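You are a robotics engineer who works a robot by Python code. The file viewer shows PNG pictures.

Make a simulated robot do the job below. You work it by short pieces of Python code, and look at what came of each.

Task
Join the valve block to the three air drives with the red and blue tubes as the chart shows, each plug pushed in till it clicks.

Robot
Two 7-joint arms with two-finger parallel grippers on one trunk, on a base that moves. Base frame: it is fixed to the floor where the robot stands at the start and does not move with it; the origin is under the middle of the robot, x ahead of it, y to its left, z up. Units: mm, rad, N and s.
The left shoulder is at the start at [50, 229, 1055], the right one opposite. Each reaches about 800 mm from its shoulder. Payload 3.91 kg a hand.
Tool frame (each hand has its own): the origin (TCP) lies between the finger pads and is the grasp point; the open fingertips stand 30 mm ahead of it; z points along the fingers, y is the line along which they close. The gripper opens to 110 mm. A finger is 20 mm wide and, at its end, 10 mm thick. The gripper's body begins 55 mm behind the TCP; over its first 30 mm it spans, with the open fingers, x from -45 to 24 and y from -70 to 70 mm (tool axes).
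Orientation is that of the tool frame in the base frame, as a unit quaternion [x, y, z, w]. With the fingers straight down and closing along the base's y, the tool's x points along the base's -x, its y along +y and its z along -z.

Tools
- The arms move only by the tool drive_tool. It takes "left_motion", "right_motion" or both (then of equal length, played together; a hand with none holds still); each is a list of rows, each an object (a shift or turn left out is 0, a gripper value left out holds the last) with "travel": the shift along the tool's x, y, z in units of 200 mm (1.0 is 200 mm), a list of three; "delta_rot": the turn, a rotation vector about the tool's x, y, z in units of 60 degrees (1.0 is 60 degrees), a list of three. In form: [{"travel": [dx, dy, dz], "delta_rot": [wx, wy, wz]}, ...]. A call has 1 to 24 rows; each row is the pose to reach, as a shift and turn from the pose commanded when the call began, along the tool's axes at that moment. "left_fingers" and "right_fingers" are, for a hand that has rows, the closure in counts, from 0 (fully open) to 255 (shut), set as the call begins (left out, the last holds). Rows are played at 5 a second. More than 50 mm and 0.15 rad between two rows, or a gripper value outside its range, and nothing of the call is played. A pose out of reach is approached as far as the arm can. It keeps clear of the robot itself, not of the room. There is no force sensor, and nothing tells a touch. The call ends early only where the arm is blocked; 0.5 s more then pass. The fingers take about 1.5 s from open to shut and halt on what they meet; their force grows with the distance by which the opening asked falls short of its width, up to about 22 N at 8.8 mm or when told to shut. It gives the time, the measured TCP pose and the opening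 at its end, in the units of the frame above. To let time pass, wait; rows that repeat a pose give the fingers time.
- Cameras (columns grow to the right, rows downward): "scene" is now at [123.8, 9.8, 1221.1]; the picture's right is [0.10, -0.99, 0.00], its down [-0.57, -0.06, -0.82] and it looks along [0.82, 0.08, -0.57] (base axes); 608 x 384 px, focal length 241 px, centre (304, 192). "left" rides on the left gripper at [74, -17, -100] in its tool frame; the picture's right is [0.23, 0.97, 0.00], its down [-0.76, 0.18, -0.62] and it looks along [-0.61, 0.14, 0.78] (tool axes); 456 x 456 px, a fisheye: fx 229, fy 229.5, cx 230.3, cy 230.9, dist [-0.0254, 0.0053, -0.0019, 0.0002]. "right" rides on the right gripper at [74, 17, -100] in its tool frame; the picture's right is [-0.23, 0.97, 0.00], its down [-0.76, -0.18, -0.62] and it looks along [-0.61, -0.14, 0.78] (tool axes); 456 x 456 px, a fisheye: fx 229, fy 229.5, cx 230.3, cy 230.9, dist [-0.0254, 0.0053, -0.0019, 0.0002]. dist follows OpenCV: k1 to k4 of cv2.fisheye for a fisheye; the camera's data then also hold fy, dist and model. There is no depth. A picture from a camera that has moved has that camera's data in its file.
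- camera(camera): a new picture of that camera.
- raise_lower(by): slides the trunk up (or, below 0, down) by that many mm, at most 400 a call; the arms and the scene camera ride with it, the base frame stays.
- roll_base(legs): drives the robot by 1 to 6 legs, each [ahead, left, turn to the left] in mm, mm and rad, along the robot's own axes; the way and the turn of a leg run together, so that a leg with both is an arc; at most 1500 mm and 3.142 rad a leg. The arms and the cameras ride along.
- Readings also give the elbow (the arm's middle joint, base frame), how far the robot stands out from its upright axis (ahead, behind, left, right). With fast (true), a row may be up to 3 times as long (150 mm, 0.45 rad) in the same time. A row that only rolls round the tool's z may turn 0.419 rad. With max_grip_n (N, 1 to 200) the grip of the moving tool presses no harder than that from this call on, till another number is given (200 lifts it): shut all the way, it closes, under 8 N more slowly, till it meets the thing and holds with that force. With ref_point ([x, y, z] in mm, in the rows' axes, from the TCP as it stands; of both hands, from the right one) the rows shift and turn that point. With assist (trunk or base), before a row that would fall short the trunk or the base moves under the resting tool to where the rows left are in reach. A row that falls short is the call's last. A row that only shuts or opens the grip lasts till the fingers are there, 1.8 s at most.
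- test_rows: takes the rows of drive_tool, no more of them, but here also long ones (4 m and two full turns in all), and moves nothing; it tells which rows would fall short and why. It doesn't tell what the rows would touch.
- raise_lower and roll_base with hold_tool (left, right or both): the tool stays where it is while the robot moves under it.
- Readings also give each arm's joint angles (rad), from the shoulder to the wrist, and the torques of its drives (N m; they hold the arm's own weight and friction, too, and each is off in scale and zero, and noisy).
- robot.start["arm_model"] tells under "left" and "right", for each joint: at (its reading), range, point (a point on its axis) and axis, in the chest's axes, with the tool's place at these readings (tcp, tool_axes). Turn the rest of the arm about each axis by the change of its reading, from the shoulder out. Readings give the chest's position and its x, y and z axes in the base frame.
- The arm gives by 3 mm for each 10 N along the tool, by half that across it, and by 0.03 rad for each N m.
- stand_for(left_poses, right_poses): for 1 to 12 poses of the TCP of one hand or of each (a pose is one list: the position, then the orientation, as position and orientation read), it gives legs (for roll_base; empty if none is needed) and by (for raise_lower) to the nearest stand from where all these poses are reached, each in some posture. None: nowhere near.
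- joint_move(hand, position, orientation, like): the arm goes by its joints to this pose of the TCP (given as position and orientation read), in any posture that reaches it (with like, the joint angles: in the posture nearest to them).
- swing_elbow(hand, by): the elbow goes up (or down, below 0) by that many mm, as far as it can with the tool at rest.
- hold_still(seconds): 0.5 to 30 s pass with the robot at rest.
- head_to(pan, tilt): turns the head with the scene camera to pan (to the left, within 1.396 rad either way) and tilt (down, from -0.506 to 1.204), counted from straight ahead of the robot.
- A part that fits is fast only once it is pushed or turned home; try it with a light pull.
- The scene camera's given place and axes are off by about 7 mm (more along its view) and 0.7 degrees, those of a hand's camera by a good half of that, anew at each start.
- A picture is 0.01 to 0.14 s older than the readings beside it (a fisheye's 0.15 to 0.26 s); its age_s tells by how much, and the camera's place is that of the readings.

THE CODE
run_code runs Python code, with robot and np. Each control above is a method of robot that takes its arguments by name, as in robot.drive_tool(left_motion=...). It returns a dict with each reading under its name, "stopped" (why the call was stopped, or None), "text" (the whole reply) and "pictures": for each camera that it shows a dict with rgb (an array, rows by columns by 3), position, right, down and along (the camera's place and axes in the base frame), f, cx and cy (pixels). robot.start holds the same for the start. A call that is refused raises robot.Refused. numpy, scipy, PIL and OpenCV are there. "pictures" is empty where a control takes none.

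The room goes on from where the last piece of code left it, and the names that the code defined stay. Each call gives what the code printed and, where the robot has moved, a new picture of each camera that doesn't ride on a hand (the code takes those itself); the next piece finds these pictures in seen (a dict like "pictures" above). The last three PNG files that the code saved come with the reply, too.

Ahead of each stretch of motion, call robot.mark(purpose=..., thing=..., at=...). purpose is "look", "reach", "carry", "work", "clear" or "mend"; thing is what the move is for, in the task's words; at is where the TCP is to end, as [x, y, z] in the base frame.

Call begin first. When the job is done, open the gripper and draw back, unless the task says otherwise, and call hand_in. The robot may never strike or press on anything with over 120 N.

Request:
begin()

```text
The code runs in /workdir/runs/start0.
time: 0.0
left_position: [313.8, 161.5, 1186.0]
left_orientation: [0.0, 1.0, 0.0, 0.0]
left_width: 110.1
left_joint angles: [2.361, 0.691, -1.45, 1.754, -0.792, 2.011, -1.855]
left_joint torques: [8.51, -1.47, 3.74, -3.58, 0.04, -0.08, -0.02]
left_elbow: [224.6, 410.3, 1235.5]
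right_position: [337.2, -101.1, 1082.5]
right_orientation: [0.0, 1.0, 0.001, 0.001]
right_width: 110.0
right_joint angles: [1.838, 0.524, -1.122, 1.922, -1.114, 2.011, -1.587]
right_joint torques: [11.32, -0.85, 5.09, -1.46, 0.0, -0.06, -0.08]
right_elbow: [316.7, -367.8, 1137.5]
trunk travel left (down, up): [-275.0, 228.0]
robot x, y, heading: [2.7, -1.9, 0.004]
stands out: [390.0, 295.0, 475.0, 436.0]
chest position: [1.0, -0.6, 1054.6]
chest axes: [[1.0, 0.0, 0.0], [0.0, 1.0, 0.0], [0.0, 0.0, 1.0]]
head pan, tilt: [0.103, 0.604]
at 0 s; pictures: scene
```

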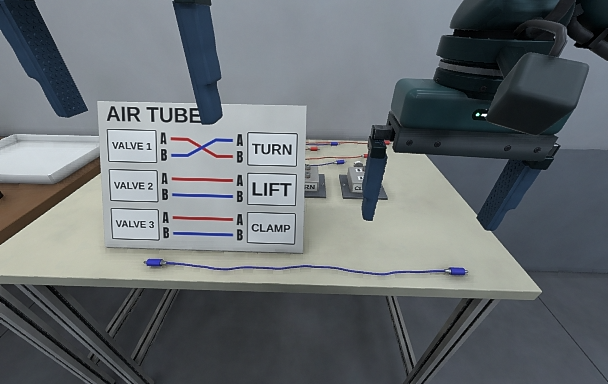

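```python
import numpy as np, cv2
from PIL import Image
print(robot.start.keys())
print(robot.start["arm_model"])
def save(p, name, s=2):
    im=Image.fromarray(p['rgb']); im=im.resize((im.width*s,im.height*s),Image.LANCZOS); im.save(name)
pics={}
for c in ['scene','left','right']:
    r=robot.camera(camera=c)
    p=r['pictures'][c]; pics[c]=p
    print(c,{k:v for k,v in p.items() if k!='rgb'})
    save(p,c+'.png',2)
```

```text
dict_keys(['stopped', 'text', 'time', 'left_position', 'left_orientation', 'left_width', 'left_joint angles', 'left_joint torques', 'left_elbow', 'right_position', 'right_orientation', 'right_width', 'right_joint angles', 'right_joint torques', 'right_elbow', 'trunk travel left (down, up)', 'robot x, y, heading', 'stands out', 'chest position', 'chest axes', 'head pan, tilt', 'pictures', 'arm_model'])
{'left': {'at': [2.36126, 0.69132, -1.45054, 1.75371, -0.79186, 2.00992, -1.85616], 'range': [[-1.15192, 2.96706], [-0.40143, 2.56563], [-2.56563, 2.56563], [0.03491, 2.51327], [-2.86234, 2.86234], [-2.00713, 2.00713], [-3.00197, 3.00197]], 'point': [[50.0, 164.6, 0.0], [50.0, 229.0, 0.0], [100.4, 288.3, 50.9], [225.2, 411.4, 180.4], [261.7, 337.8, 234.0], [313.8, 160.7, 320.8], [313.8, 160.7, 265.8]], 'axis': [[0.0, -1.0, 0.0], [-0.7106, 0.0, 0.7035], [-0.542, -0.6376, -0.5474], [0.7593, -0.0924, -0.6441], [-0.2555, 0.868, -0.4257], [0.9593, 0.2823, -0.0002], [0.0, 0.0007, 1.0]], 'slides': [False, False, False, False, False, False, False], 'tcp': [313.8, 160.6, 130.8], 'tool_axes': [[-1.0, -0.0009, 0.0], [-0.0009, 1.0, -0.0007], [0.0, -0.0007, -1.0]]}, 'right': {'at': [1.83766, 0.52395, -1.12277, 1.92196, -1.11335, 2.00992, -1.58616], 'range': [[-1.15192, 2.96706], [-0.40143, 2.56563], [-2.56563, 2.56563], [0.03491, 2.51327], [-2.86234, 2.86234],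 [-2.00713, 2.00713], [-3.00197, 3.00197]], 'point': [[50.0, -164.6, 0.0], [50.0, -229.0, 0.0], [127.7, -275.5, 21.2], [315.3, -368.5, 81.5], [334.5, -285.7, 130.4], [337.4, -101.1, 217.2], [337.3, -101.0, 162.2]], 'axis': [[0.0, -1.0, 0.0], [0.2638, 0.0, -0.9646], [0.8352, -0.5003, 0.2284], [-0.4468, -0.375, 0.8122], [0.0139, 0.9049, 0.4255], [-0.9999, 0.0151, 0.0007], [-0.0007, 0.0003, -1.0]], 'slides': [False, False, False, False, False, False, False], 'tcp': [337.3, -101.0, 27.2], 'tool_axes': [[-1.0, -0.0003, 0.0007], [-0.0003, 1.0, 0.0003], [-0.0007, 0.0003, -1.0]]}}
scene {'position': array([ 123.8,    9.8, 1221.1]), 'right': array([ 0.103 , -0.9947,  0.    ]), 'down': array([-0.5652, -0.0585, -0.8229]), 'along': array([ 0.8185,  0.0848, -0.5682]), 'f': 241.1, 'cx': 304.0, 'cy': 192.0, 'age_s': 0.029}
left {'position': array([ 239.8,  143.4, 1284.5]), 'right': array([-0.227 ,  0.9739, -0.001 ]), 'down': array([0.7612, 0.178 , 0.6236]), 'along': array([ 0.6075,  0.1408, -0.7817]), 'f': 229.0, 'cx': 230.3, 'cy': 230.9, 'fy': 229.5, 'dist': array([-0.0254,  0.0053, -0.0019,  0.0002]), 'model': 'fisheye', 'age_s': 0.197}
right {'position': array([ 263.8,  -84.1, 1182. ]), 'right': array([0.2272, 0.9738, 0.0011]), 'down': array([ 0.763 , -0.1787,  0.6213]), 'along': array([ 0.6052, -0.1404, -0.7836]), 'f': 229.0, 'cx': 230.3, 'cy': 230.9, 'fy': 229.5, 'dist': array([-0.0254,  0.0053, -0.0019,  0.0002]), 'model': 'fisheye', 'age_s': 0.177}
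at 0 s; pictures: scene.png, left.png, right.png
```

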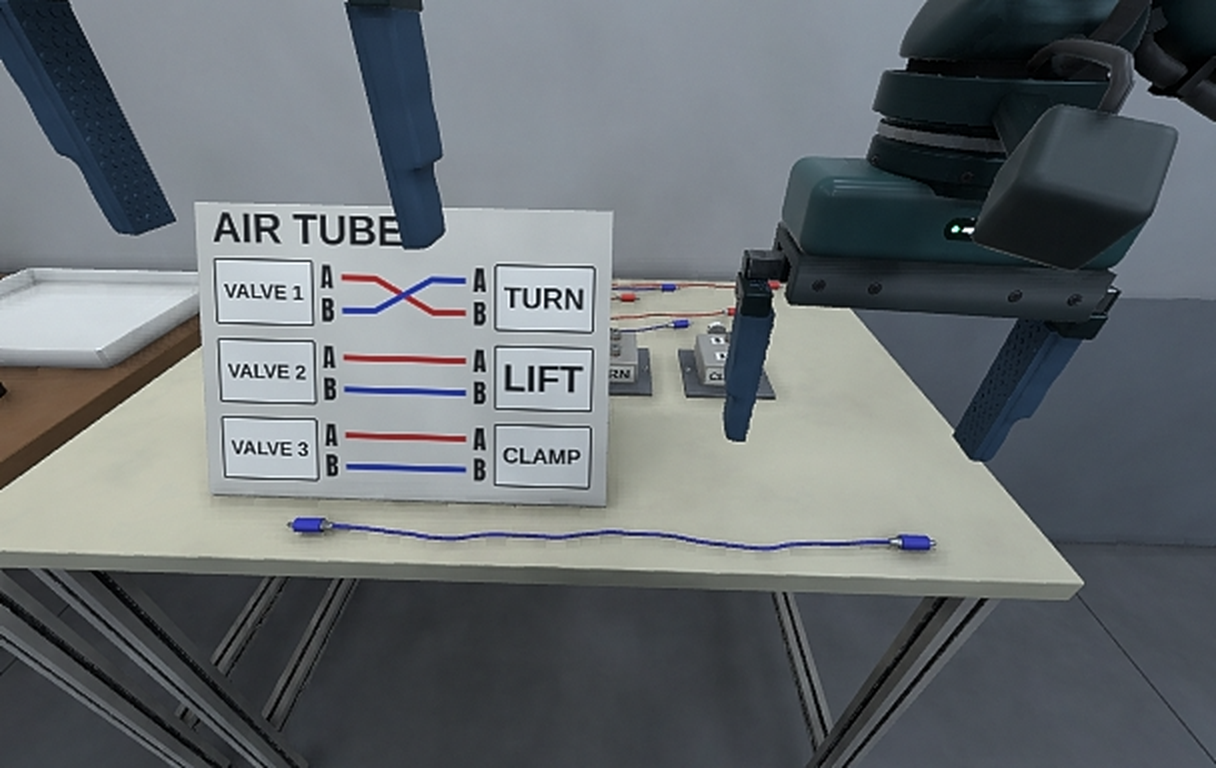

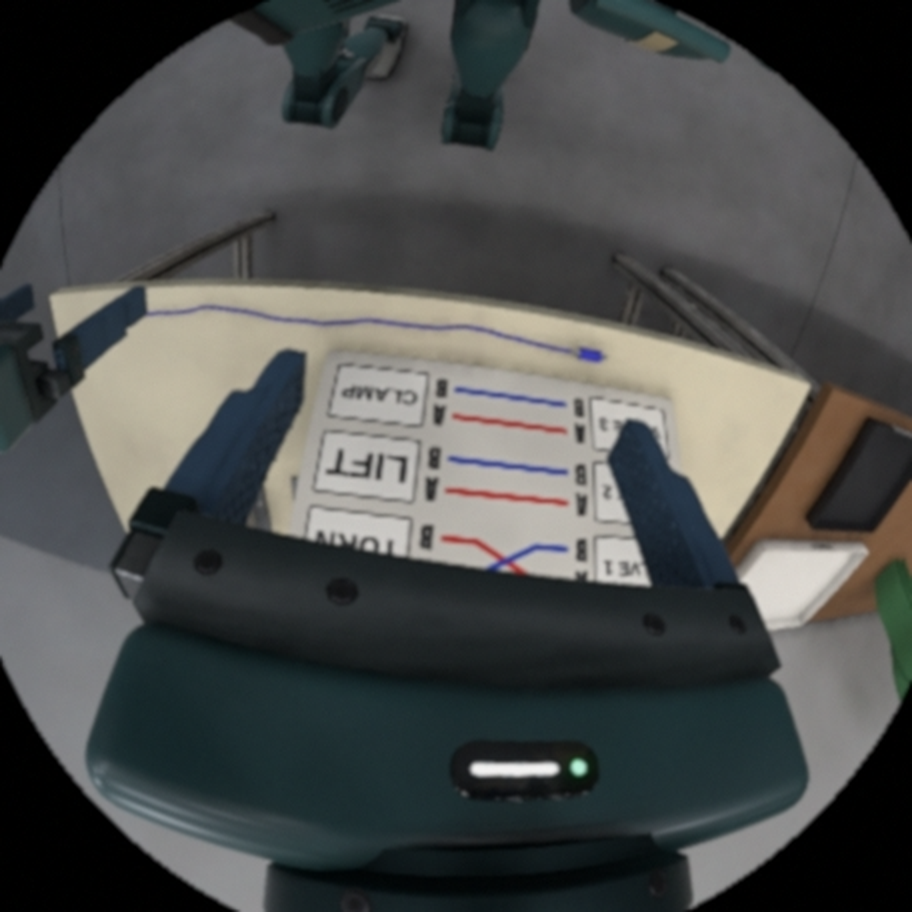

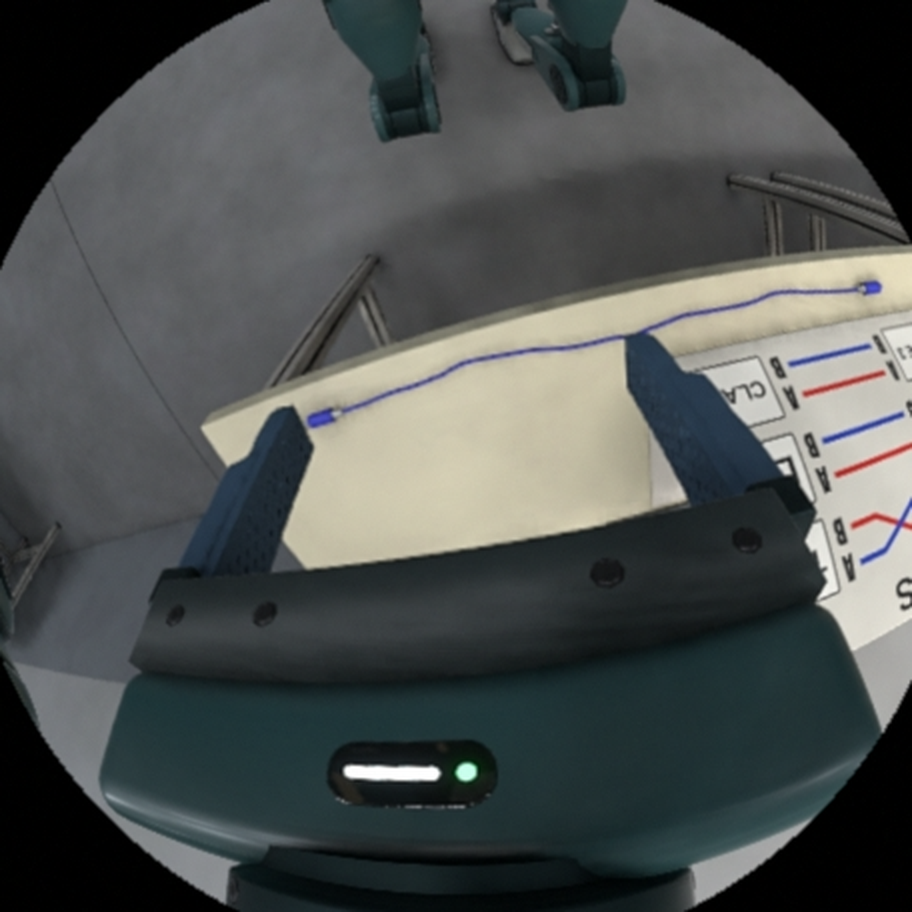

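```python
from scipy.spatial.transform import Rotation as Rot
def ray(p,u,v):
    if p.get('model')=='fisheye':
        K=np.array([[p['f'],0,p['cx']],[0,p['fy'],p['cy']],[0,0,1.]])
        x=(u-p['cx'])/p['f']; y=(v-p['cy'])/p['fy']
        td=np.hypot(x,y); k=p['dist']; t=td
        for _ in range(20):
            t=td/(1+k[0]*t**2+k[1]*t**4+k[2]*t**6+k[3]*t**8)
        s=np.sin(t)/td if td>1e-9 else 1
        d=np.array([x*s,y*s,np.cos(t)])
    else:
        d=np.array([(u-p['cx'])/p['f'],(v-p['cy'])/p['f'],1.])
    w=d[0]*np.array(p['right'])+d[1]*np.array(p['down'])+d[2]*np.array(p['along'])
    return np.array(p['position'],float), w/np.linalg.norm(w)
def proj(p,X):
    X=np.asarray(X,float)-np.array(p['position'])
    x,y,z=X@np.array(p['right']),X@np.array(p['down']),X@np.array(p['along'])
    if p.get('model')=='fisheye':
        r=np.hypot(x,y); t=np.arctan2(r,z); k=p['dist']
        td=t*(1+k[0]*t**2+k[1]*t**4+k[2]*t**6+k[3]*t**8)
        s=td/np.maximum(r,1e-9)
        return np.stack([p['cx']+p['f']*x*s,p['cy']+p['fy']*y*s],-1)
    return np.stack([p['cx']+p['f']*x/z,p['cy']+p['f']*y/z],-1)
def onz(p,u,v,z):
    o,d=ray(p,u,v); return o+d*(z-o[2])/d[2]
def tri(obs):
    A=np.zeros((3,3));b=np.zeros(3);rs=[]
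    for p,u,v in obs:
        o,d=ray(p,u,v);M=np.eye(3)-np.outer(d,d);A+=M;b+=M@o;rs.append((o,M))
    X=np.linalg.solve(A,b)
    return X,[round(float(np.linalg.norm(M@(X-o))),1) for o,M in rs]
np.set_printoptions(precision=1,suppress=True)
S,L,R=pics['scene'],pics['left'],pics['right']
print(tri([(S,154.5,262.5),(R,435,143.5),(L,295,177.5)]))
print(tri([(S,458,271),(R,160,209)]))
print('corner',tri([(S,541.5,291.5),(R,101,214),(L,25.5,147.5)]))
print('chart bl',tri([(S,106,246),(L,338,200)]))
print('chart br',tri([(S,303,252),(L,163,175)]))
```

```text
(array([410.9, 336.3, 825.3]), [6.6, 4.5, 4.1])
(array([ 465.9, -272.2,  810. ]), [2.6, 2.6])
corner (array([ 453.4, -435.7,  786.3]), [3.8, 3.8, 2.3])
chart bl (array([430. , 455.8, 842.7]), [1.2, 1.2])
chart br (array([470.5,  45.6, 828.9]), [3.1, 3.1])
at 0 s; pictures: none, as the robot has not moved
```

```python
for n,(u,v) in dict(clamp_fl=(342,198),clamp_fr=(387,199),turn_fr=(326,197),far_edge=(306,140),farR=(426,154),cornerR=(541,291),frontL=(0,275),tube1=(340,162),tube2=(334,144),tube3=(314,149),leftedge=(0,245),leftedge2=(99,178)).items():
    print(n,onz(S,u,v,810))
print('wall',onz(S,560,272,0))
print(tri([(S,97.5,101),(S,97.5,101.1)]) if 0 else '')
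Image.fromarray(S['rgb'][120:230,280:430]).resize((1200,880),Image.LANCZOS).save('a.png')
```

```text
clamp_fl [696.9 -41.5 810. ]
clamp_fr [ 705.3 -170.3  810. ]
turn_fr [697.1   4.8 810. ]
far_edge [1114.2  103.6  810. ]
farR [1023.5 -373.9  810. ]
cornerR [ 435.8 -406.2  810. ]
frontL [362.3 646.6 810. ]
tube1 [921.8 -40.  810. ]
tube2 [1083.3  -18.   810. ]
tube3 [1024.7   62.5  810. ]
leftedge [433.5 737.6 810. ]
leftedge2 [727.1 747.6 810. ]
wall [ 1198.4 -1428.4     0. ]
at 0 s; pictures: a.png
```

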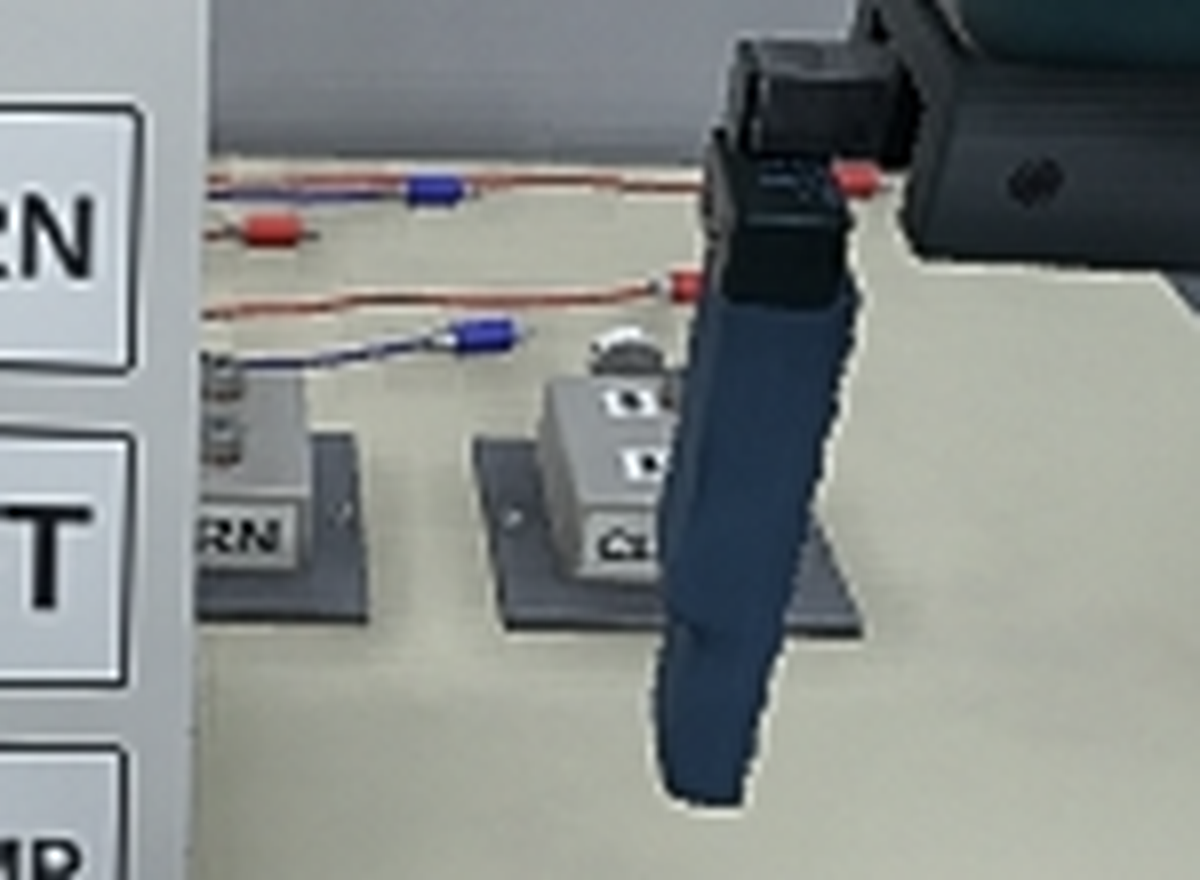

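```python
robot.mark(purpose="look",thing="valve block and air drives behind the chart",at=[337,-101,1300])
r=robot.raise_lower(by=220)
print(r['text'])
for c in ['scene','left','right']:
    p=robot.camera(camera=c)['pictures'][c]; pics[c+'1']=p
    save(p,c+'.png',2)
```

```text
time: 3.3
left_position: [314.6, 160.8, 1405.0]
left_orientation: [-0.001, 1.0, -0.001, 0.0]
left_width: 110.1
left_joint angles: [2.358, 0.691, -1.447, 1.752, -0.792, 2.012, -1.854]
left_joint torques: [9.14, -2.14, 4.08, -3.93, 0.08, 0.06, -0.05]
left_elbow: [223.6, 411.2, 1454.7]
right_position: [337.2, -102.1, 1301.5]
right_orientation: [0.0, 1.0, 0.001, 0.0]
right_width: 110.0
right_joint angles: [1.838, 0.524, -1.122, 1.922, -1.114, 2.011, -1.587]
right_joint torques: [11.97, -1.16, 5.3, -1.93, 0.09, 0.03, -0.1]
right_elbow: [315.2, -369.6, 1354.6]
trunk travel left (down, up): [-495.0, 8.0]
robot x, y, heading: [2.7, -1.9, 0.004]
stands out: [391.0, 295.0, 475.0, 436.0]
chest position: [-0.4, -0.4, 1274.1]
chest axes: [[1.0, 0.0, -0.0002], [0.0, 1.0, 0.0], [0.0002, 0.0, 1.0]]
head pan, tilt: [0.103, 0.604]
at 3 s; pictures: scene, scene.png, left.png, right.png
```

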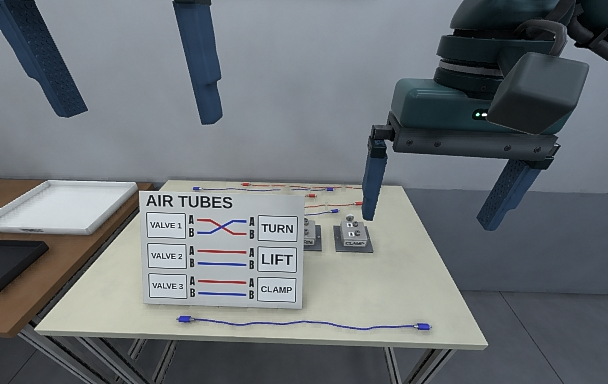

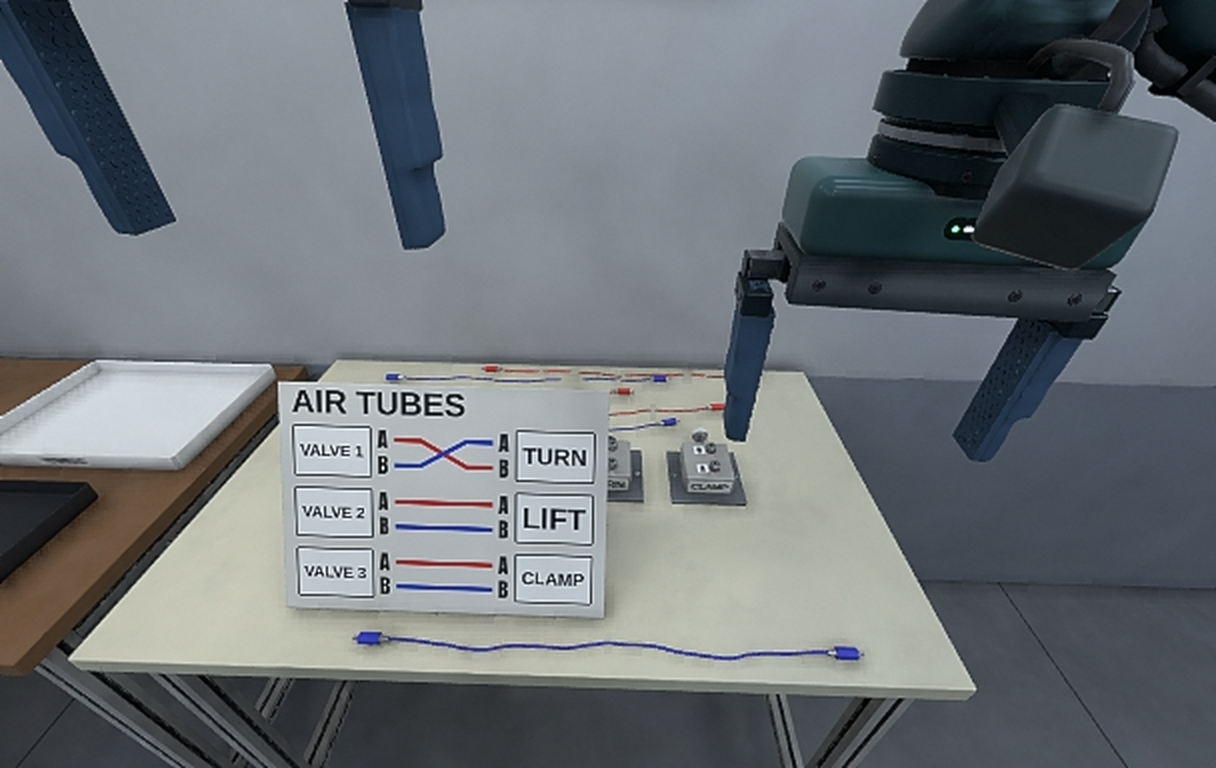

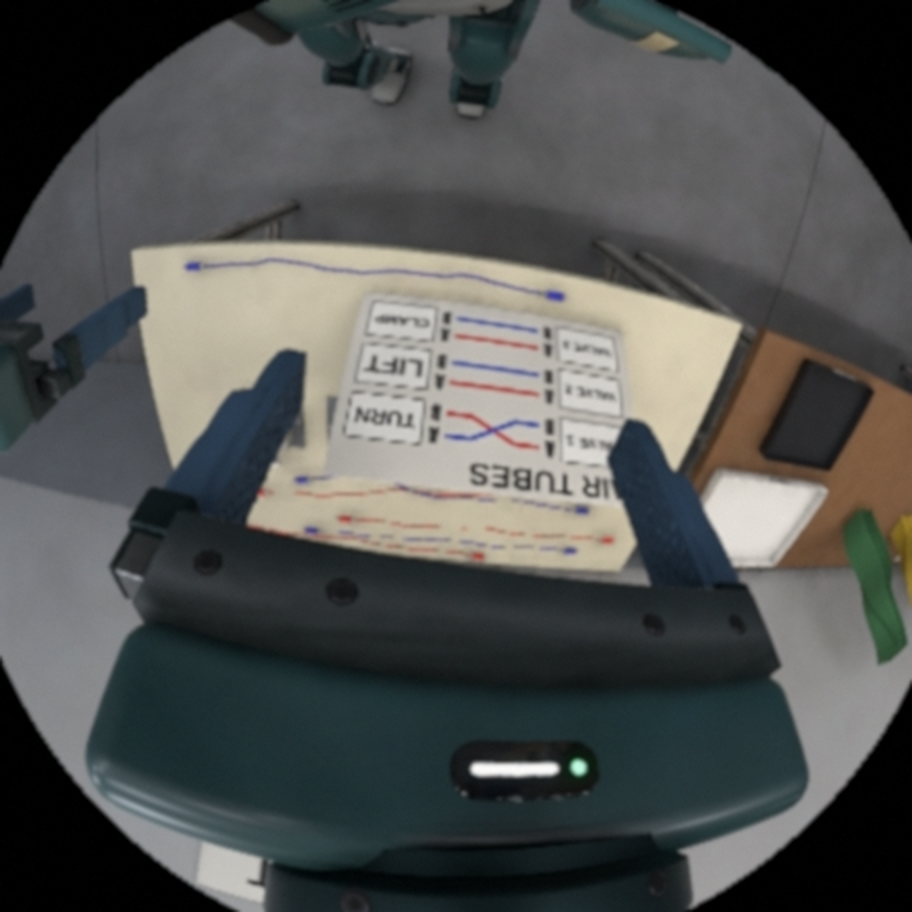

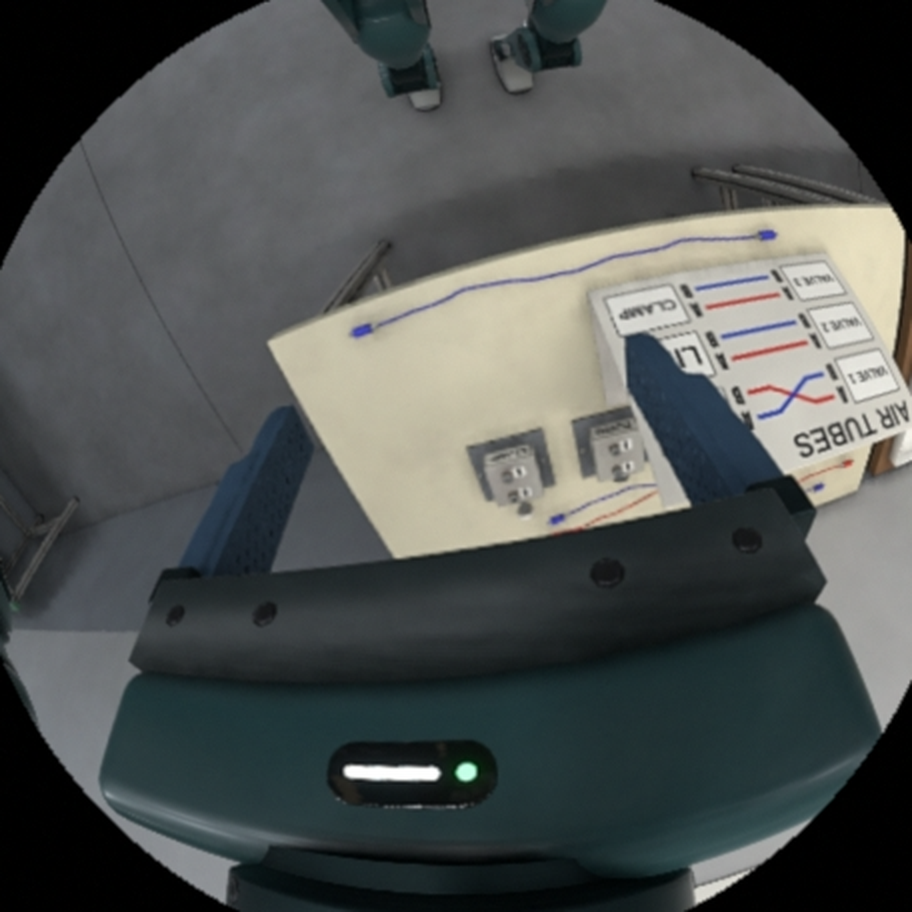

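```python
S1,L1,R1=pics['scene1'],pics['left1'],pics['right1']
print('chart TL',tri([(S,97.5,101),(S1,139,191)]))
print('chart TR',tri([(S,306.3,105.8),(S1,304,195),(L1,164,237)]))
print('chart BL',tri([(S,106,246),(S1,143.5,302.5)]))
print('chart BR',tri([(S,303,252),(S1,302,308)]))
print('corner FR',tri([(S,541.5,291.5),(S1,487.5,345),(R1,134,171),(R,101,214)]))
print('corner FL',tri([(S1,35,330),(L1,371,161),(L,405,192)]))
print('corner BR',tri([(S1,401.5,186),(S1,401.5,186.01)]) if 0 else onz(S1,401.5,186,805), onz(S1,167.5,180,805))
print('blueL',tri([(S,154.5,262.5),(S1,184.5,319),(R1,384,117.5),(L1,277.5,148)]))
print('blueR',tri([(S,458,271),(S1,423.5,326.5),(R1,181,165.5),(L1,96,133)]))
print('clamp plate FL',tri([(S,343,198),(S1,335.5,251.5),(R1,271.5,214)]))
print('clamp plate FR',tri([(S,387.5,199),(S1,373,252),(R1,233.5,223)]))
Image.fromarray(S1['rgb'][170:270,280:410]).resize((1300,1000),Image.LANCZOS).save('a.png')
Image.fromarray(R1['rgb'][190:280,220:340]).resize((1200,900),Image.LANCZOS).save('b.png')
```

```text
chart TL (array([ 582.1,  476.5, 1095.9]), [0.7, 0.7])
chart TR (array([ 622.4,   60.8, 1085.8]), [4.3, 0.8, 3.5])
chart BL (array([444.6, 479.8, 823.2]), [0.3, 0.3])
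chart BR (array([475.2,  50. , 820. ]), [1.6, 1.6])
corner FR (array([ 437.4, -410.7,  809.2]), [2.5, 8.3, 5.1, 5.7])
corner FL (array([341.8, 667.6, 841.4]), [7.7, 2.0, 7.4])
corner BR [1137.8 -356.7  805. ] [1073.7  794.   805. ]
blueL (array([409. , 335.4, 831.1]), [4.1, 6.3, 6.5, 4.9])
blueR (array([ 465.8, -268.2,  811. ]), [0.7, 7.2, 4.6, 5.3])
clamp plate FL (array([680.2, -43.4, 820. ]), [1.9, 5.4, 6.3])
clamp plate FR (array([ 686.1, -166.3,  822.9]), [0.8, 5.5, 6.2])
at 3 s; pictures: a.png, b.png
```

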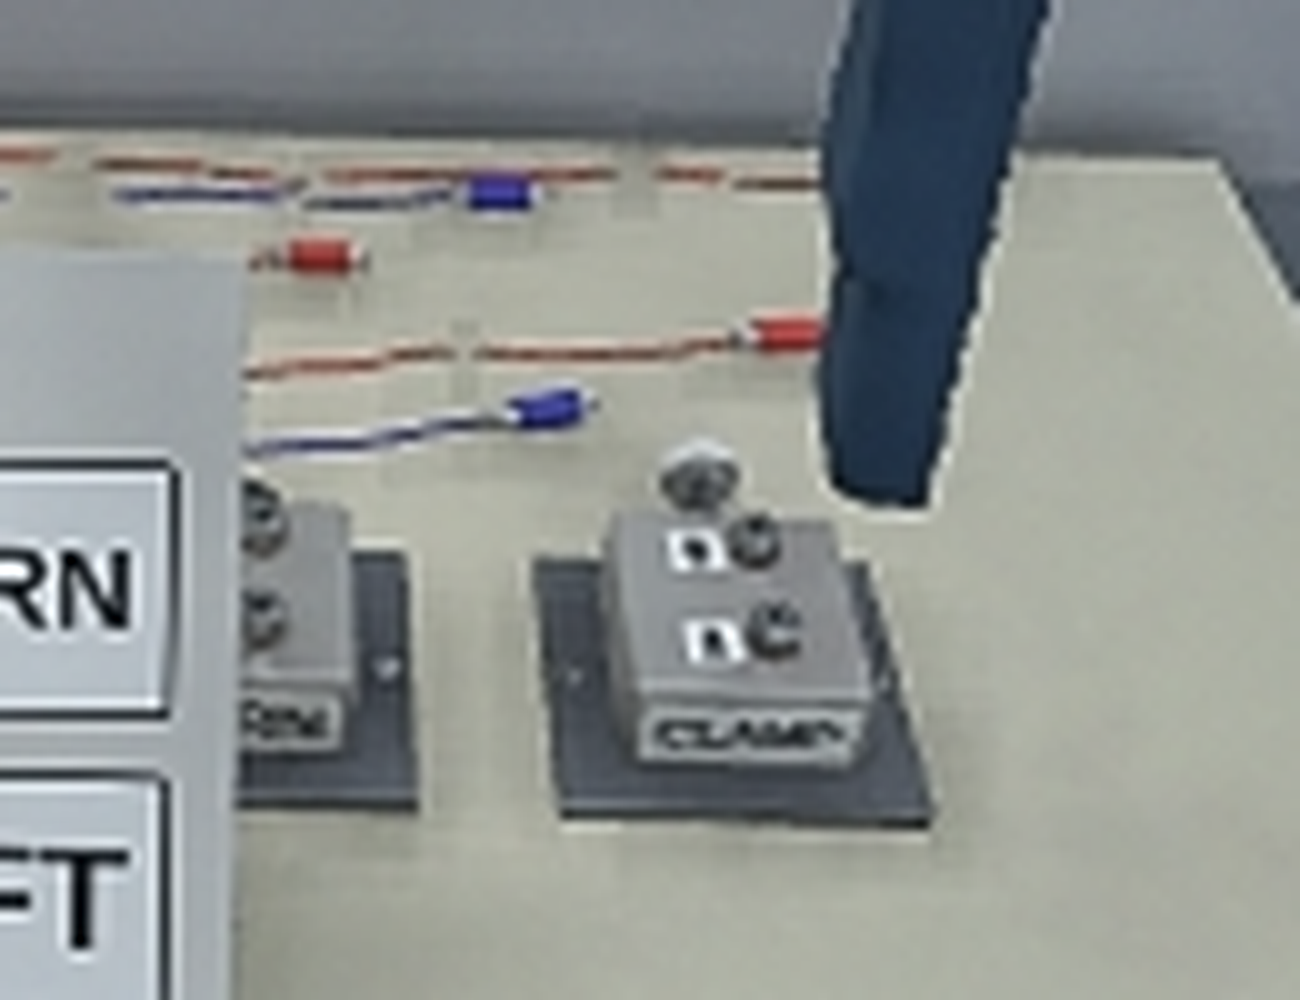

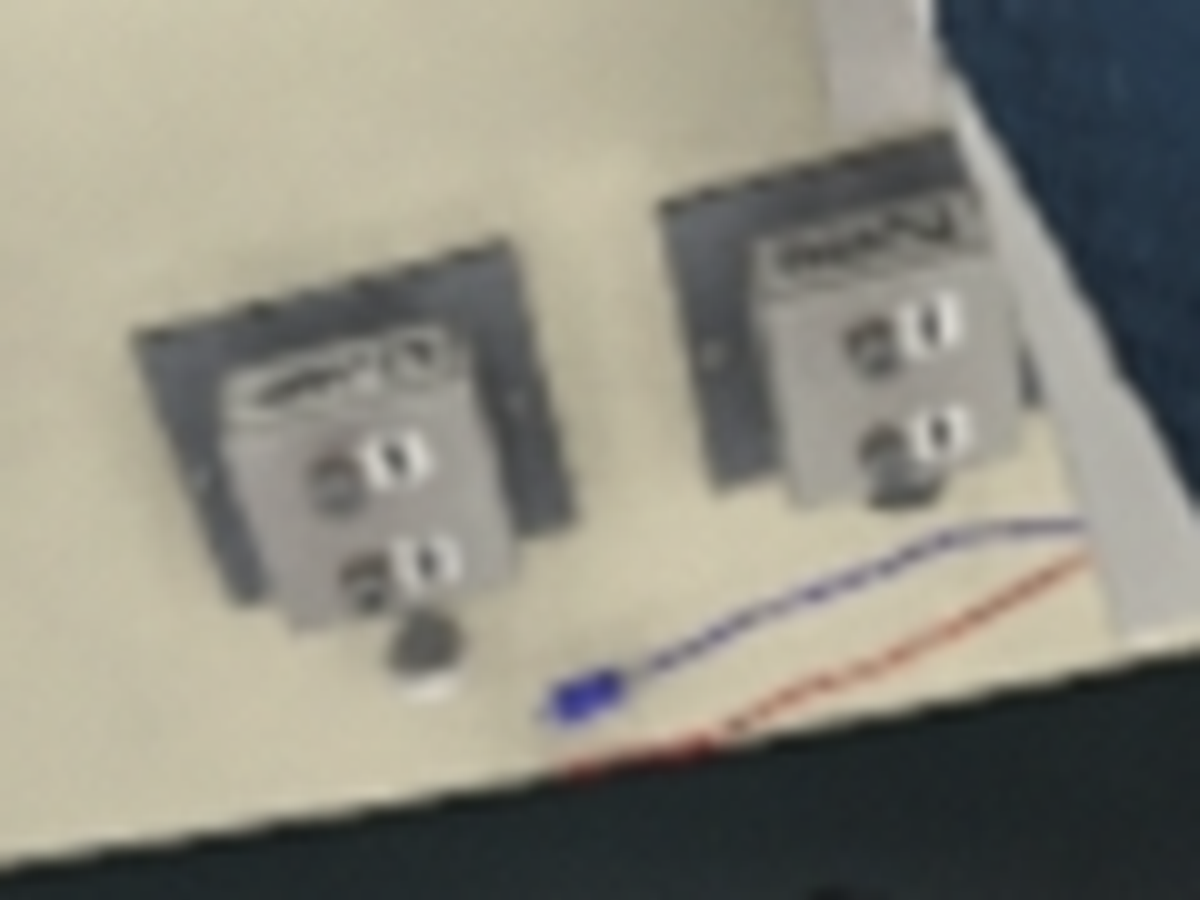

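```python
print('Lknee low',tri([(L,236,68),(R,296,48)]))
print('Rknee low',tri([(L,155,58),(R,202,64)]))
print('Lknee hi',tri([(L1,237,50),(R1,279,30)]))
print('Rknee hi',tri([(L1,173,40),(R1,205,42)]))
print('Ltoe',tri([(L1,235,57),(R1,260,46)]))
im=np.concatenate([L['rgb'][0:100,100:380],R['rgb'][0:100,100:380]],1)
im2=np.concatenate([L1['rgb'][0:100,100:380],R1['rgb'][0:100,100:380]],1)
a=np.concatenate([im,im2],0).astype(float)
a=(255*(a/255)**0.6).astype(np.uint8)
Image.fromarray(a).resize((1680,600),Image.LANCZOS).save('a.png')
q=[0,1,0,0]
for P in ([1100,-200,825],[920,-40,825],[750,400,900]):
    print(P,robot.stand_for(right_poses=[P+q])['text'].replace('\n',' | '))
```

```text
Lknee low (array([192. , 152.8, 395.2]), [4.2, 4.2])
Rknee low (array([ 193.9, -159.2,  378.9]), [5.7, 5.7])
Lknee hi (array([103.2, 136.2, 509.4]), [5.8, 5.8])
Rknee hi (array([  97.2, -136.8,  487.6]), [6.2, 6.2])
Ltoe (array([ 88.5, 133.8, -37.5]), [0.2, 0.2])
[1100, -200, 825] legs: [[825.0, -675.0, 0.0], [0.0, 0.0, 1.571]] | by: -100.0
[920, -40, 825] legs: [[225.0, -75.0, 0.0], [0.0, 0.0, 1.571]] | by: -400.0
[750, 400, 900] legs: [[150.0, 375.0, 0.0], [0.0, 0.0, 0.524]] | by: -100.0
at 3 s; pictures: scene, a.png
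```

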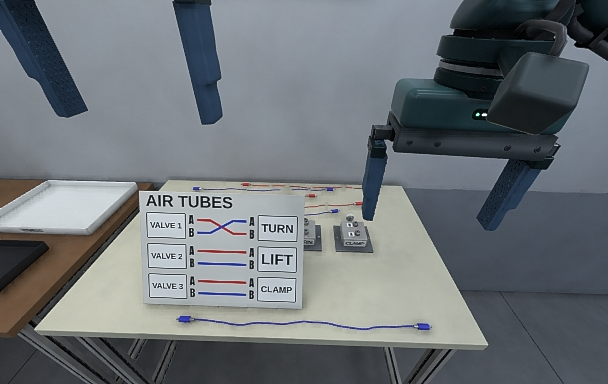

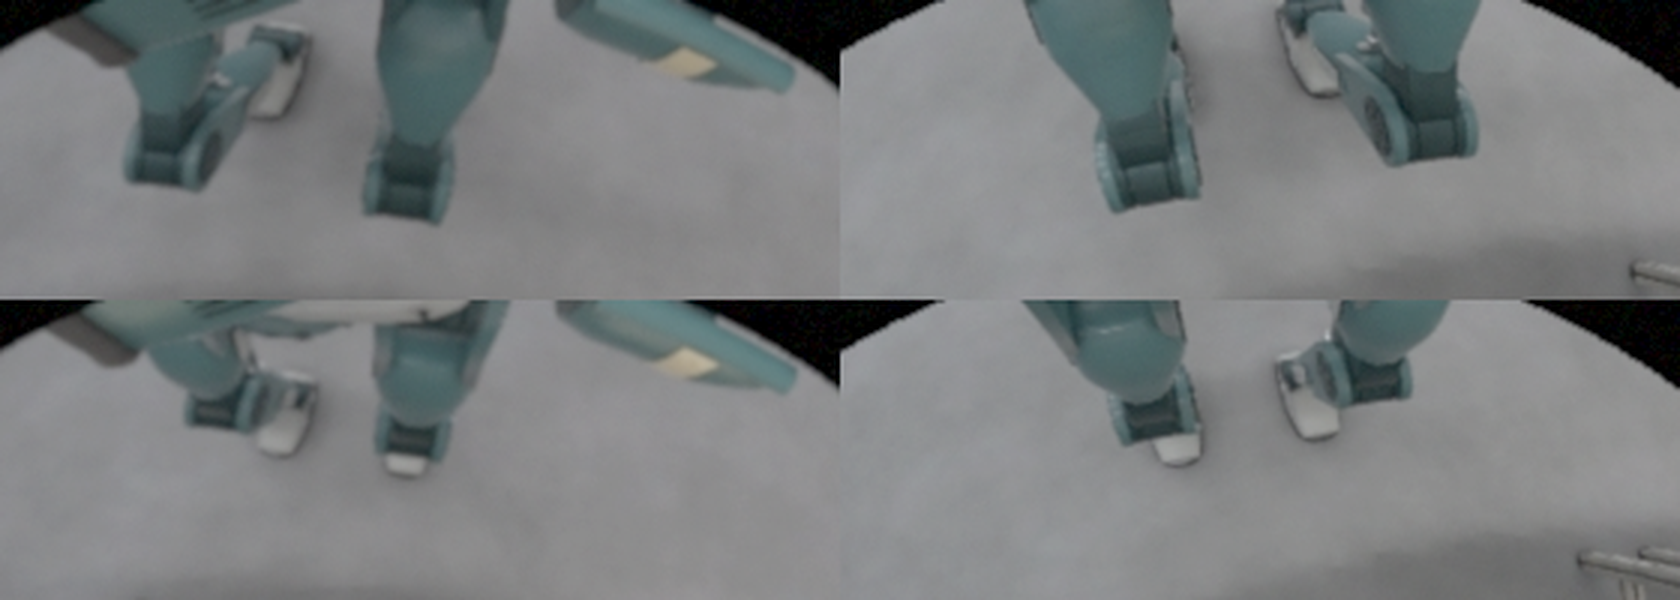

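```python
from scipy.spatial.transform import Slerp
state={}
def upd(r):
    for k,v in r.items():
        if k not in('pictures','text'): state[k]=v
    return r
upd(r)
def pose(h):
    return np.array(state[h+'_position'],float), Rot.from_quat(state[h+'_orientation'])
cmd={h:pose(h) for h in('left','right')}
def rows_from(p0,R0,poses):
    out=[]
    for p,Rr in poses:
        out.append({'travel':(R0.inv().apply(np.asarray(p,float)-p0)/200).tolist(),'delta_rot':((R0.inv()*Rr).as_rotvec()/(np.pi/3)).tolist()})
    return out
def interp(p0,R0,wps,step=40,astep=0.12,n=None):
    # polyline through waypoints, resampled evenly
    P=[np.asarray(p0,float)]+[np.asarray(w[0],float) for w in wps]; Q=[R0]+[w[1] for w in wps]
    c=[0]
    for i in range(1,len(P)):
        c.append(c[-1]+max(np.linalg.norm(P[i]-P[i-1])/step,(Q[i-1].inv()*Q[i]).magnitude()/astep,1e-6))
    N=n or max(1,int(np.ceil(c[-1])))
    ts=np.linspace(0,c[-1],N+1)[1:]; ts[-1]=c[-1]
    sl=Slerp(c,Rot.concatenate(Q)); P=np.array(P)
    return [(np.array([np.interp(t,c,P[:,k]) for k in range(3)]),sl(t)) for t in ts]
DOWN=Rot.from_quat([0,1,0,0])
p0,R0=cmd['left']
t=robot.test_rows(left_motion=rows_from(p0,R0,[([600,300,1170],DOWN)]))
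print(t['text']); print(t.keys())
```

```text
every row is in reach
dict_keys(['stopped', 'text', 'every row is in reach', 'pictures'])
at 3 s; pictures: scene
```

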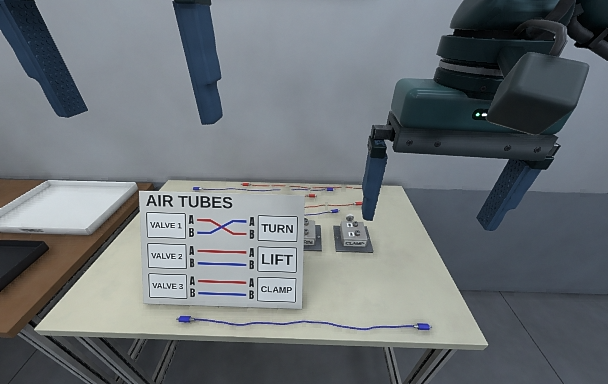

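```python
def brief(r):
    for h in('left','right'):
        print(h,np.round(r[h+'_position'],1),np.round(r[h+'_orientation'],3).tolist(),'w',r[h+'_width'],'elbow',r[h+'_elbow'],'q',r[h+'_joint angles'])
    print('t',r['time'],'base',r['robot x, y, heading'],'chest',r['chest position'],'stopped',r['stopped'])
def resync():
    for h in('left','right'): cmd[h]=pose(h)
def go(left=None,right=None,step=40,astep=0.12,n=None,quiet=False,**kw):
    seq={}
    for h,w in(('left',left),('right',right)):
        if w is not None: seq[h]=interp(*cmd[h],w,step,astep,n)
    N=max(len(s) for s in seq.values())
    for h,w in(('left',left),('right',right)):
        if w is not None and len(seq[h])!=N: seq[h]=interp(*cmd[h],w,n=N)
    i=0
    while i<N:
        a={h+'_motion':rows_from(*cmd[h],s[i:i+24]) for h,s in seq.items()}
        r=upd(robot.drive_tool(**a,**kw))
        for h,s in seq.items(): cmd[h]=s[min(i+24,N)-1]
        if r['stopped']:
            print('STOPPED',r['stopped']); print(r['text']); resync(); break
        i+=24
    if not quiet: brief(r)
    return r
def cam(c,name=None,s=2):
    p=robot.camera(camera=c)['pictures'][c]
    if name: pics[name]=p
    save(p,c+'.png',s); return p
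robot.mark(purpose="look",thing="valve block behind the chart",at=[800,300,1200])
r=upd(robot.roll_base(legs=[[185,0,0.08]])); brief(r); resync()
Rt=Rot.from_euler('z',0.085)*DOWN
r=go(left=[([800,300,1200],Rt)])
print(r['text'])
cam('left','L2'); cam('scene','S2'); cam('right','R2');
```

```text
left [ 482.   194.3 1406.5] [-0.041, 0.999, 0.0, 0.001] w 110.1 elbow [373.1, 435.4, 1456.1] q [2.358, 0.691, -1.447, 1.752, -0.792, 2.012, -1.855]
right [ 526.5  -65.7 1302.8] [-0.041, 0.999, 0.0, 0.0] w 110.0 elbow [527.8, -333.3, 1356.3] q [1.838, 0.524, -1.122, 1.922, -1.114, 2.011, -1.587]
t 5.3 base [181.0, 8.0, 0.081] chest [181.5, 8.2, 1274.8] stopped None
left [ 799.   299.2 1198.5] [-0.041, 0.999, 0.0, 0.001] w 110.1 elbow [505.8, 326.1, 1350.0] q [1.841, 0.255, -1.881, 0.506, -1.236, 1.686, -2.909]
right [ 527.   -65.6 1302.7] [-0.041, 0.999, 0.0, 0.0] w 110.0 elbow [528.9, -334.3, 1353.4] q [1.841, 0.522, -1.121, 1.916, -1.11, 2.012, -1.587]
t 8.4 base [181.2, 8.0, 0.081] chest [183.6, 7.2, 1273.3] stopped None
time: 8.4
left_position: [799.0, 299.2, 1198.5]
left_orientation: [-0.041, 0.999, 0.0, 0.001]
left_width: 110.1
left_joint angles: [1.841, 0.255, -1.881, 0.506, -1.236, 1.686, -2.909]
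left_joint torques: [17.53, -0.81, 2.99, -2.19, 0.02, 0.03, -0.1]
left_elbow: [505.8, 326.1, 1350.0]
right_position: [527.0, -65.6, 1302.7]
right_orientation: [-0.041, 0.999, 0.0, 0.0]
right_width: 110.0
right_joint angles: [1.841, 0.522, -1.121, 1.916, -1.11, 2.012, -1.587]
right_joint torques: [11.32, -0.61, 5.11, -1.75, -0.01, -0.03, -0.08]
right_elbow: [528.9, -334.3, 1353.4]
left joints allow a turn about the tool's z of: [0.0, -5.934]
trunk travel left (down, up): [-495.0, 8.0]
robot x, y, heading: [181.2, 8.0, 0.081]
stands out: [684.0, 295.0, 352.0, 435.0]
chest position: [183.6, 7.2, 1273.3]
chest axes: [[0.9967, 0.0813, 0.0], [-0.0813, 0.9967, 0.0], [0.0, 0.0, 1.0]]
head pan, tilt: [0.103, 0.604]
at 8 s; pictures: scene, left.png, scene.png, right.png
```

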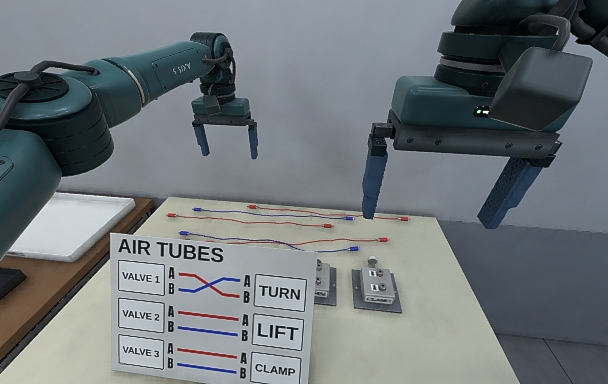

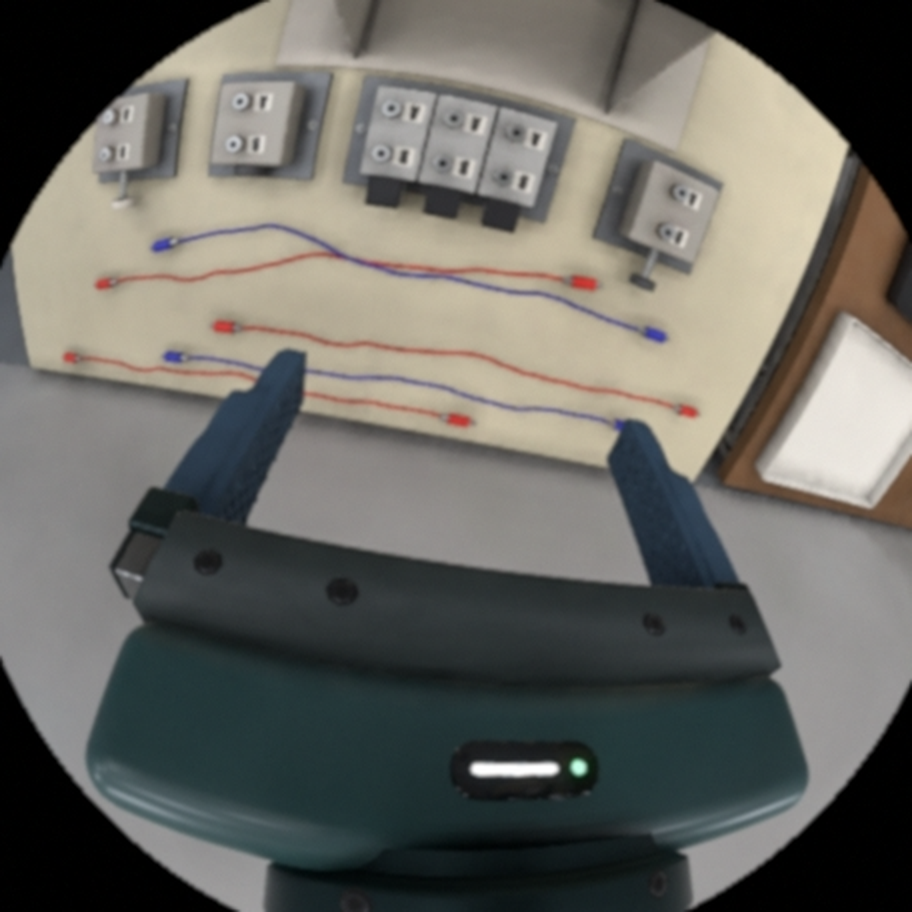

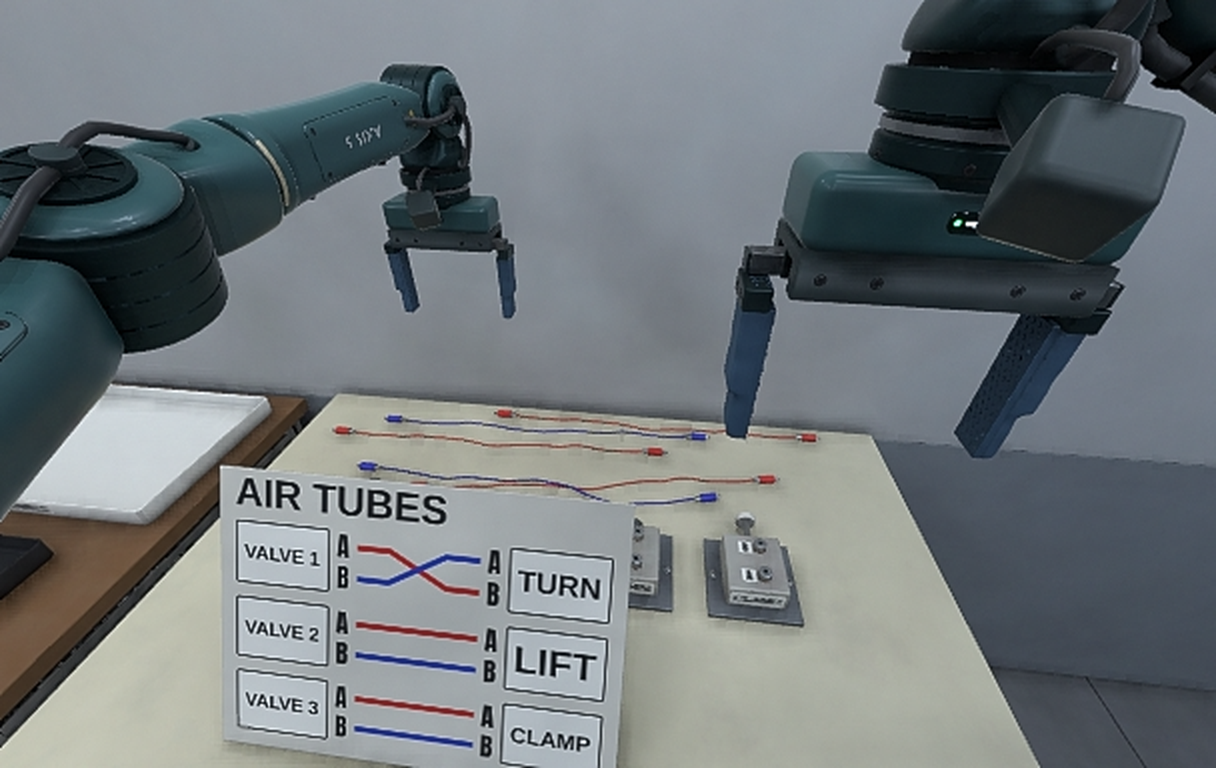

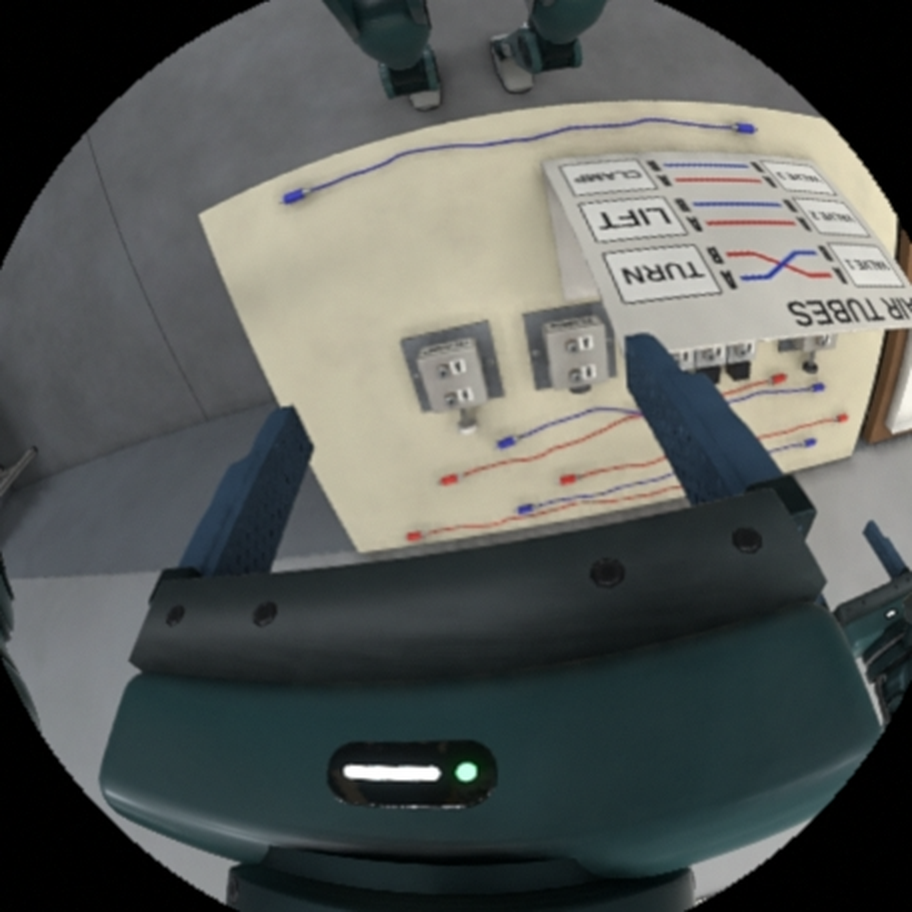

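```python
L2,S2,R2=pics['L2'],pics['S2'],pics['R2']
def ortho(p,x0,x1,y0,y1,z,res=1.0,grid=None,gain=None):
    # image up = +x, image left = +y
    xs=np.arange(x1,x0,-res); ys=np.arange(y1,y0,-res)
    X,Y=np.meshgrid(xs,ys,indexing='ij')
    uv=proj(p,np.stack([X,Y,np.full_like(X,z)],-1)).astype(np.float32)
    im=cv2.remap(p['rgb'],uv[...,0],uv[...,1],cv2.INTER_CUBIC)
    if grid:
        for x in np.arange(np.ceil(x0/grid)*grid,x1,grid):
            r_=int((x1-x)/res); cv2.line(im,(0,r_),(12,r_),(0,255,0),1); cv2.putText(im,str(int(x)),(14,r_+4),0,0.4,(0,128,0),1)
        for y in np.arange(np.ceil(y0/grid)*grid,y1,grid):
            c_=int((y1-y)/res); cv2.line(im,(c_,0),(c_,12),(0,255,0),1); cv2.putText(im,str(int(y)),(c_-12,24),0,0.4,(0,128,0),1)
    return im
Image.fromarray(ortho(L2,550,1200,-350,800,820,0.8,50)).save('a.png')
Image.fromarray(ortho(L2,620,850,-180,620,865,0.5,50)).save('b.png')
obs={'blue1R':[(L2,81,122),(S2,354,249),(R2,252.5,221)],
'red1R':[(L2,52,142),(S2,383.5,240),(R2,224,240)],
'red2R':[(L2,112,163),(S2,327.5,226),(R2,284,239.5)],
'blue2R':[(L2,86.5,178),(S2,349.5,218.5),(R2,262.5,254.5)],
'red3R':[(L2,35,178.5),(S2,404,219),(R2,207,268)],
'red3L':[(L2,229.5,210),(S2,251.5,207)],
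'red2L':[(L2,344,205.5),(S2,171,215),(R2,421,209)],
'blue1L':[(L2,327.5,167.5),(S2,183.5,233),(R2,409,193.5)],
'red1L':[(L2,292,141.5),(R2,389.5,189)],
'blue2L':[(S2,197,209.5),(R2,405,221)],
'clampNear':[(L2,54,58.5),(S2,383,287),(R2,222,185.5)],
'clampFar':[(L2,52.5,76.5),(S2,380,272.5),(R2,225,199.5)],
'turnNear':[(L2,120,50.5),(R2,286,173)],
'turnFar':[(L2,116.5,72),(R2,287.5,187.5)],
}
for k,o in obs.items(): print(k,*tri(o))
```

```text
blue1R [886.2 -42.3 818.5] [2.3, 6.9, 5.7]
red1R [ 952.  -144.6  815.8] [2.2, 7.0, 5.6]
red2R [977.4  58.3 822.1] [1.8, 5.9, 5.2]
blue2R [1037.2  -20.2  821. ] [1.0, 4.9, 4.4]
red3R [1079.4 -231.4  818.5] [1.8, 6.4, 5.5]
red3L [1009.2  367.3  847.6] [3.7, 3.7]
red2L [911.6 654.  829.6] [3.8, 12.1, 8.6]
blue1L [836.3 553.8 825.9] [3.8, 10.9, 7.9]
red1L [814.9 447.3 813. ] [1.0, 1.0]
blue2L [977.4 593.  814.5] [9.0, 9.0]
clampNear [ 724.9 -114.5  864.3] [4.0, 5.4, 3.3]
clampFar [ 768.5 -111.1  865.1] [2.6, 6.7, 5.5]
turnNear [710.6  53.4 861.1] [1.5, 1.5]
turnFar [755.8  56.6 859.9] [2.0, 2.0]
at 8 s; pictures: a.png, b.png
```

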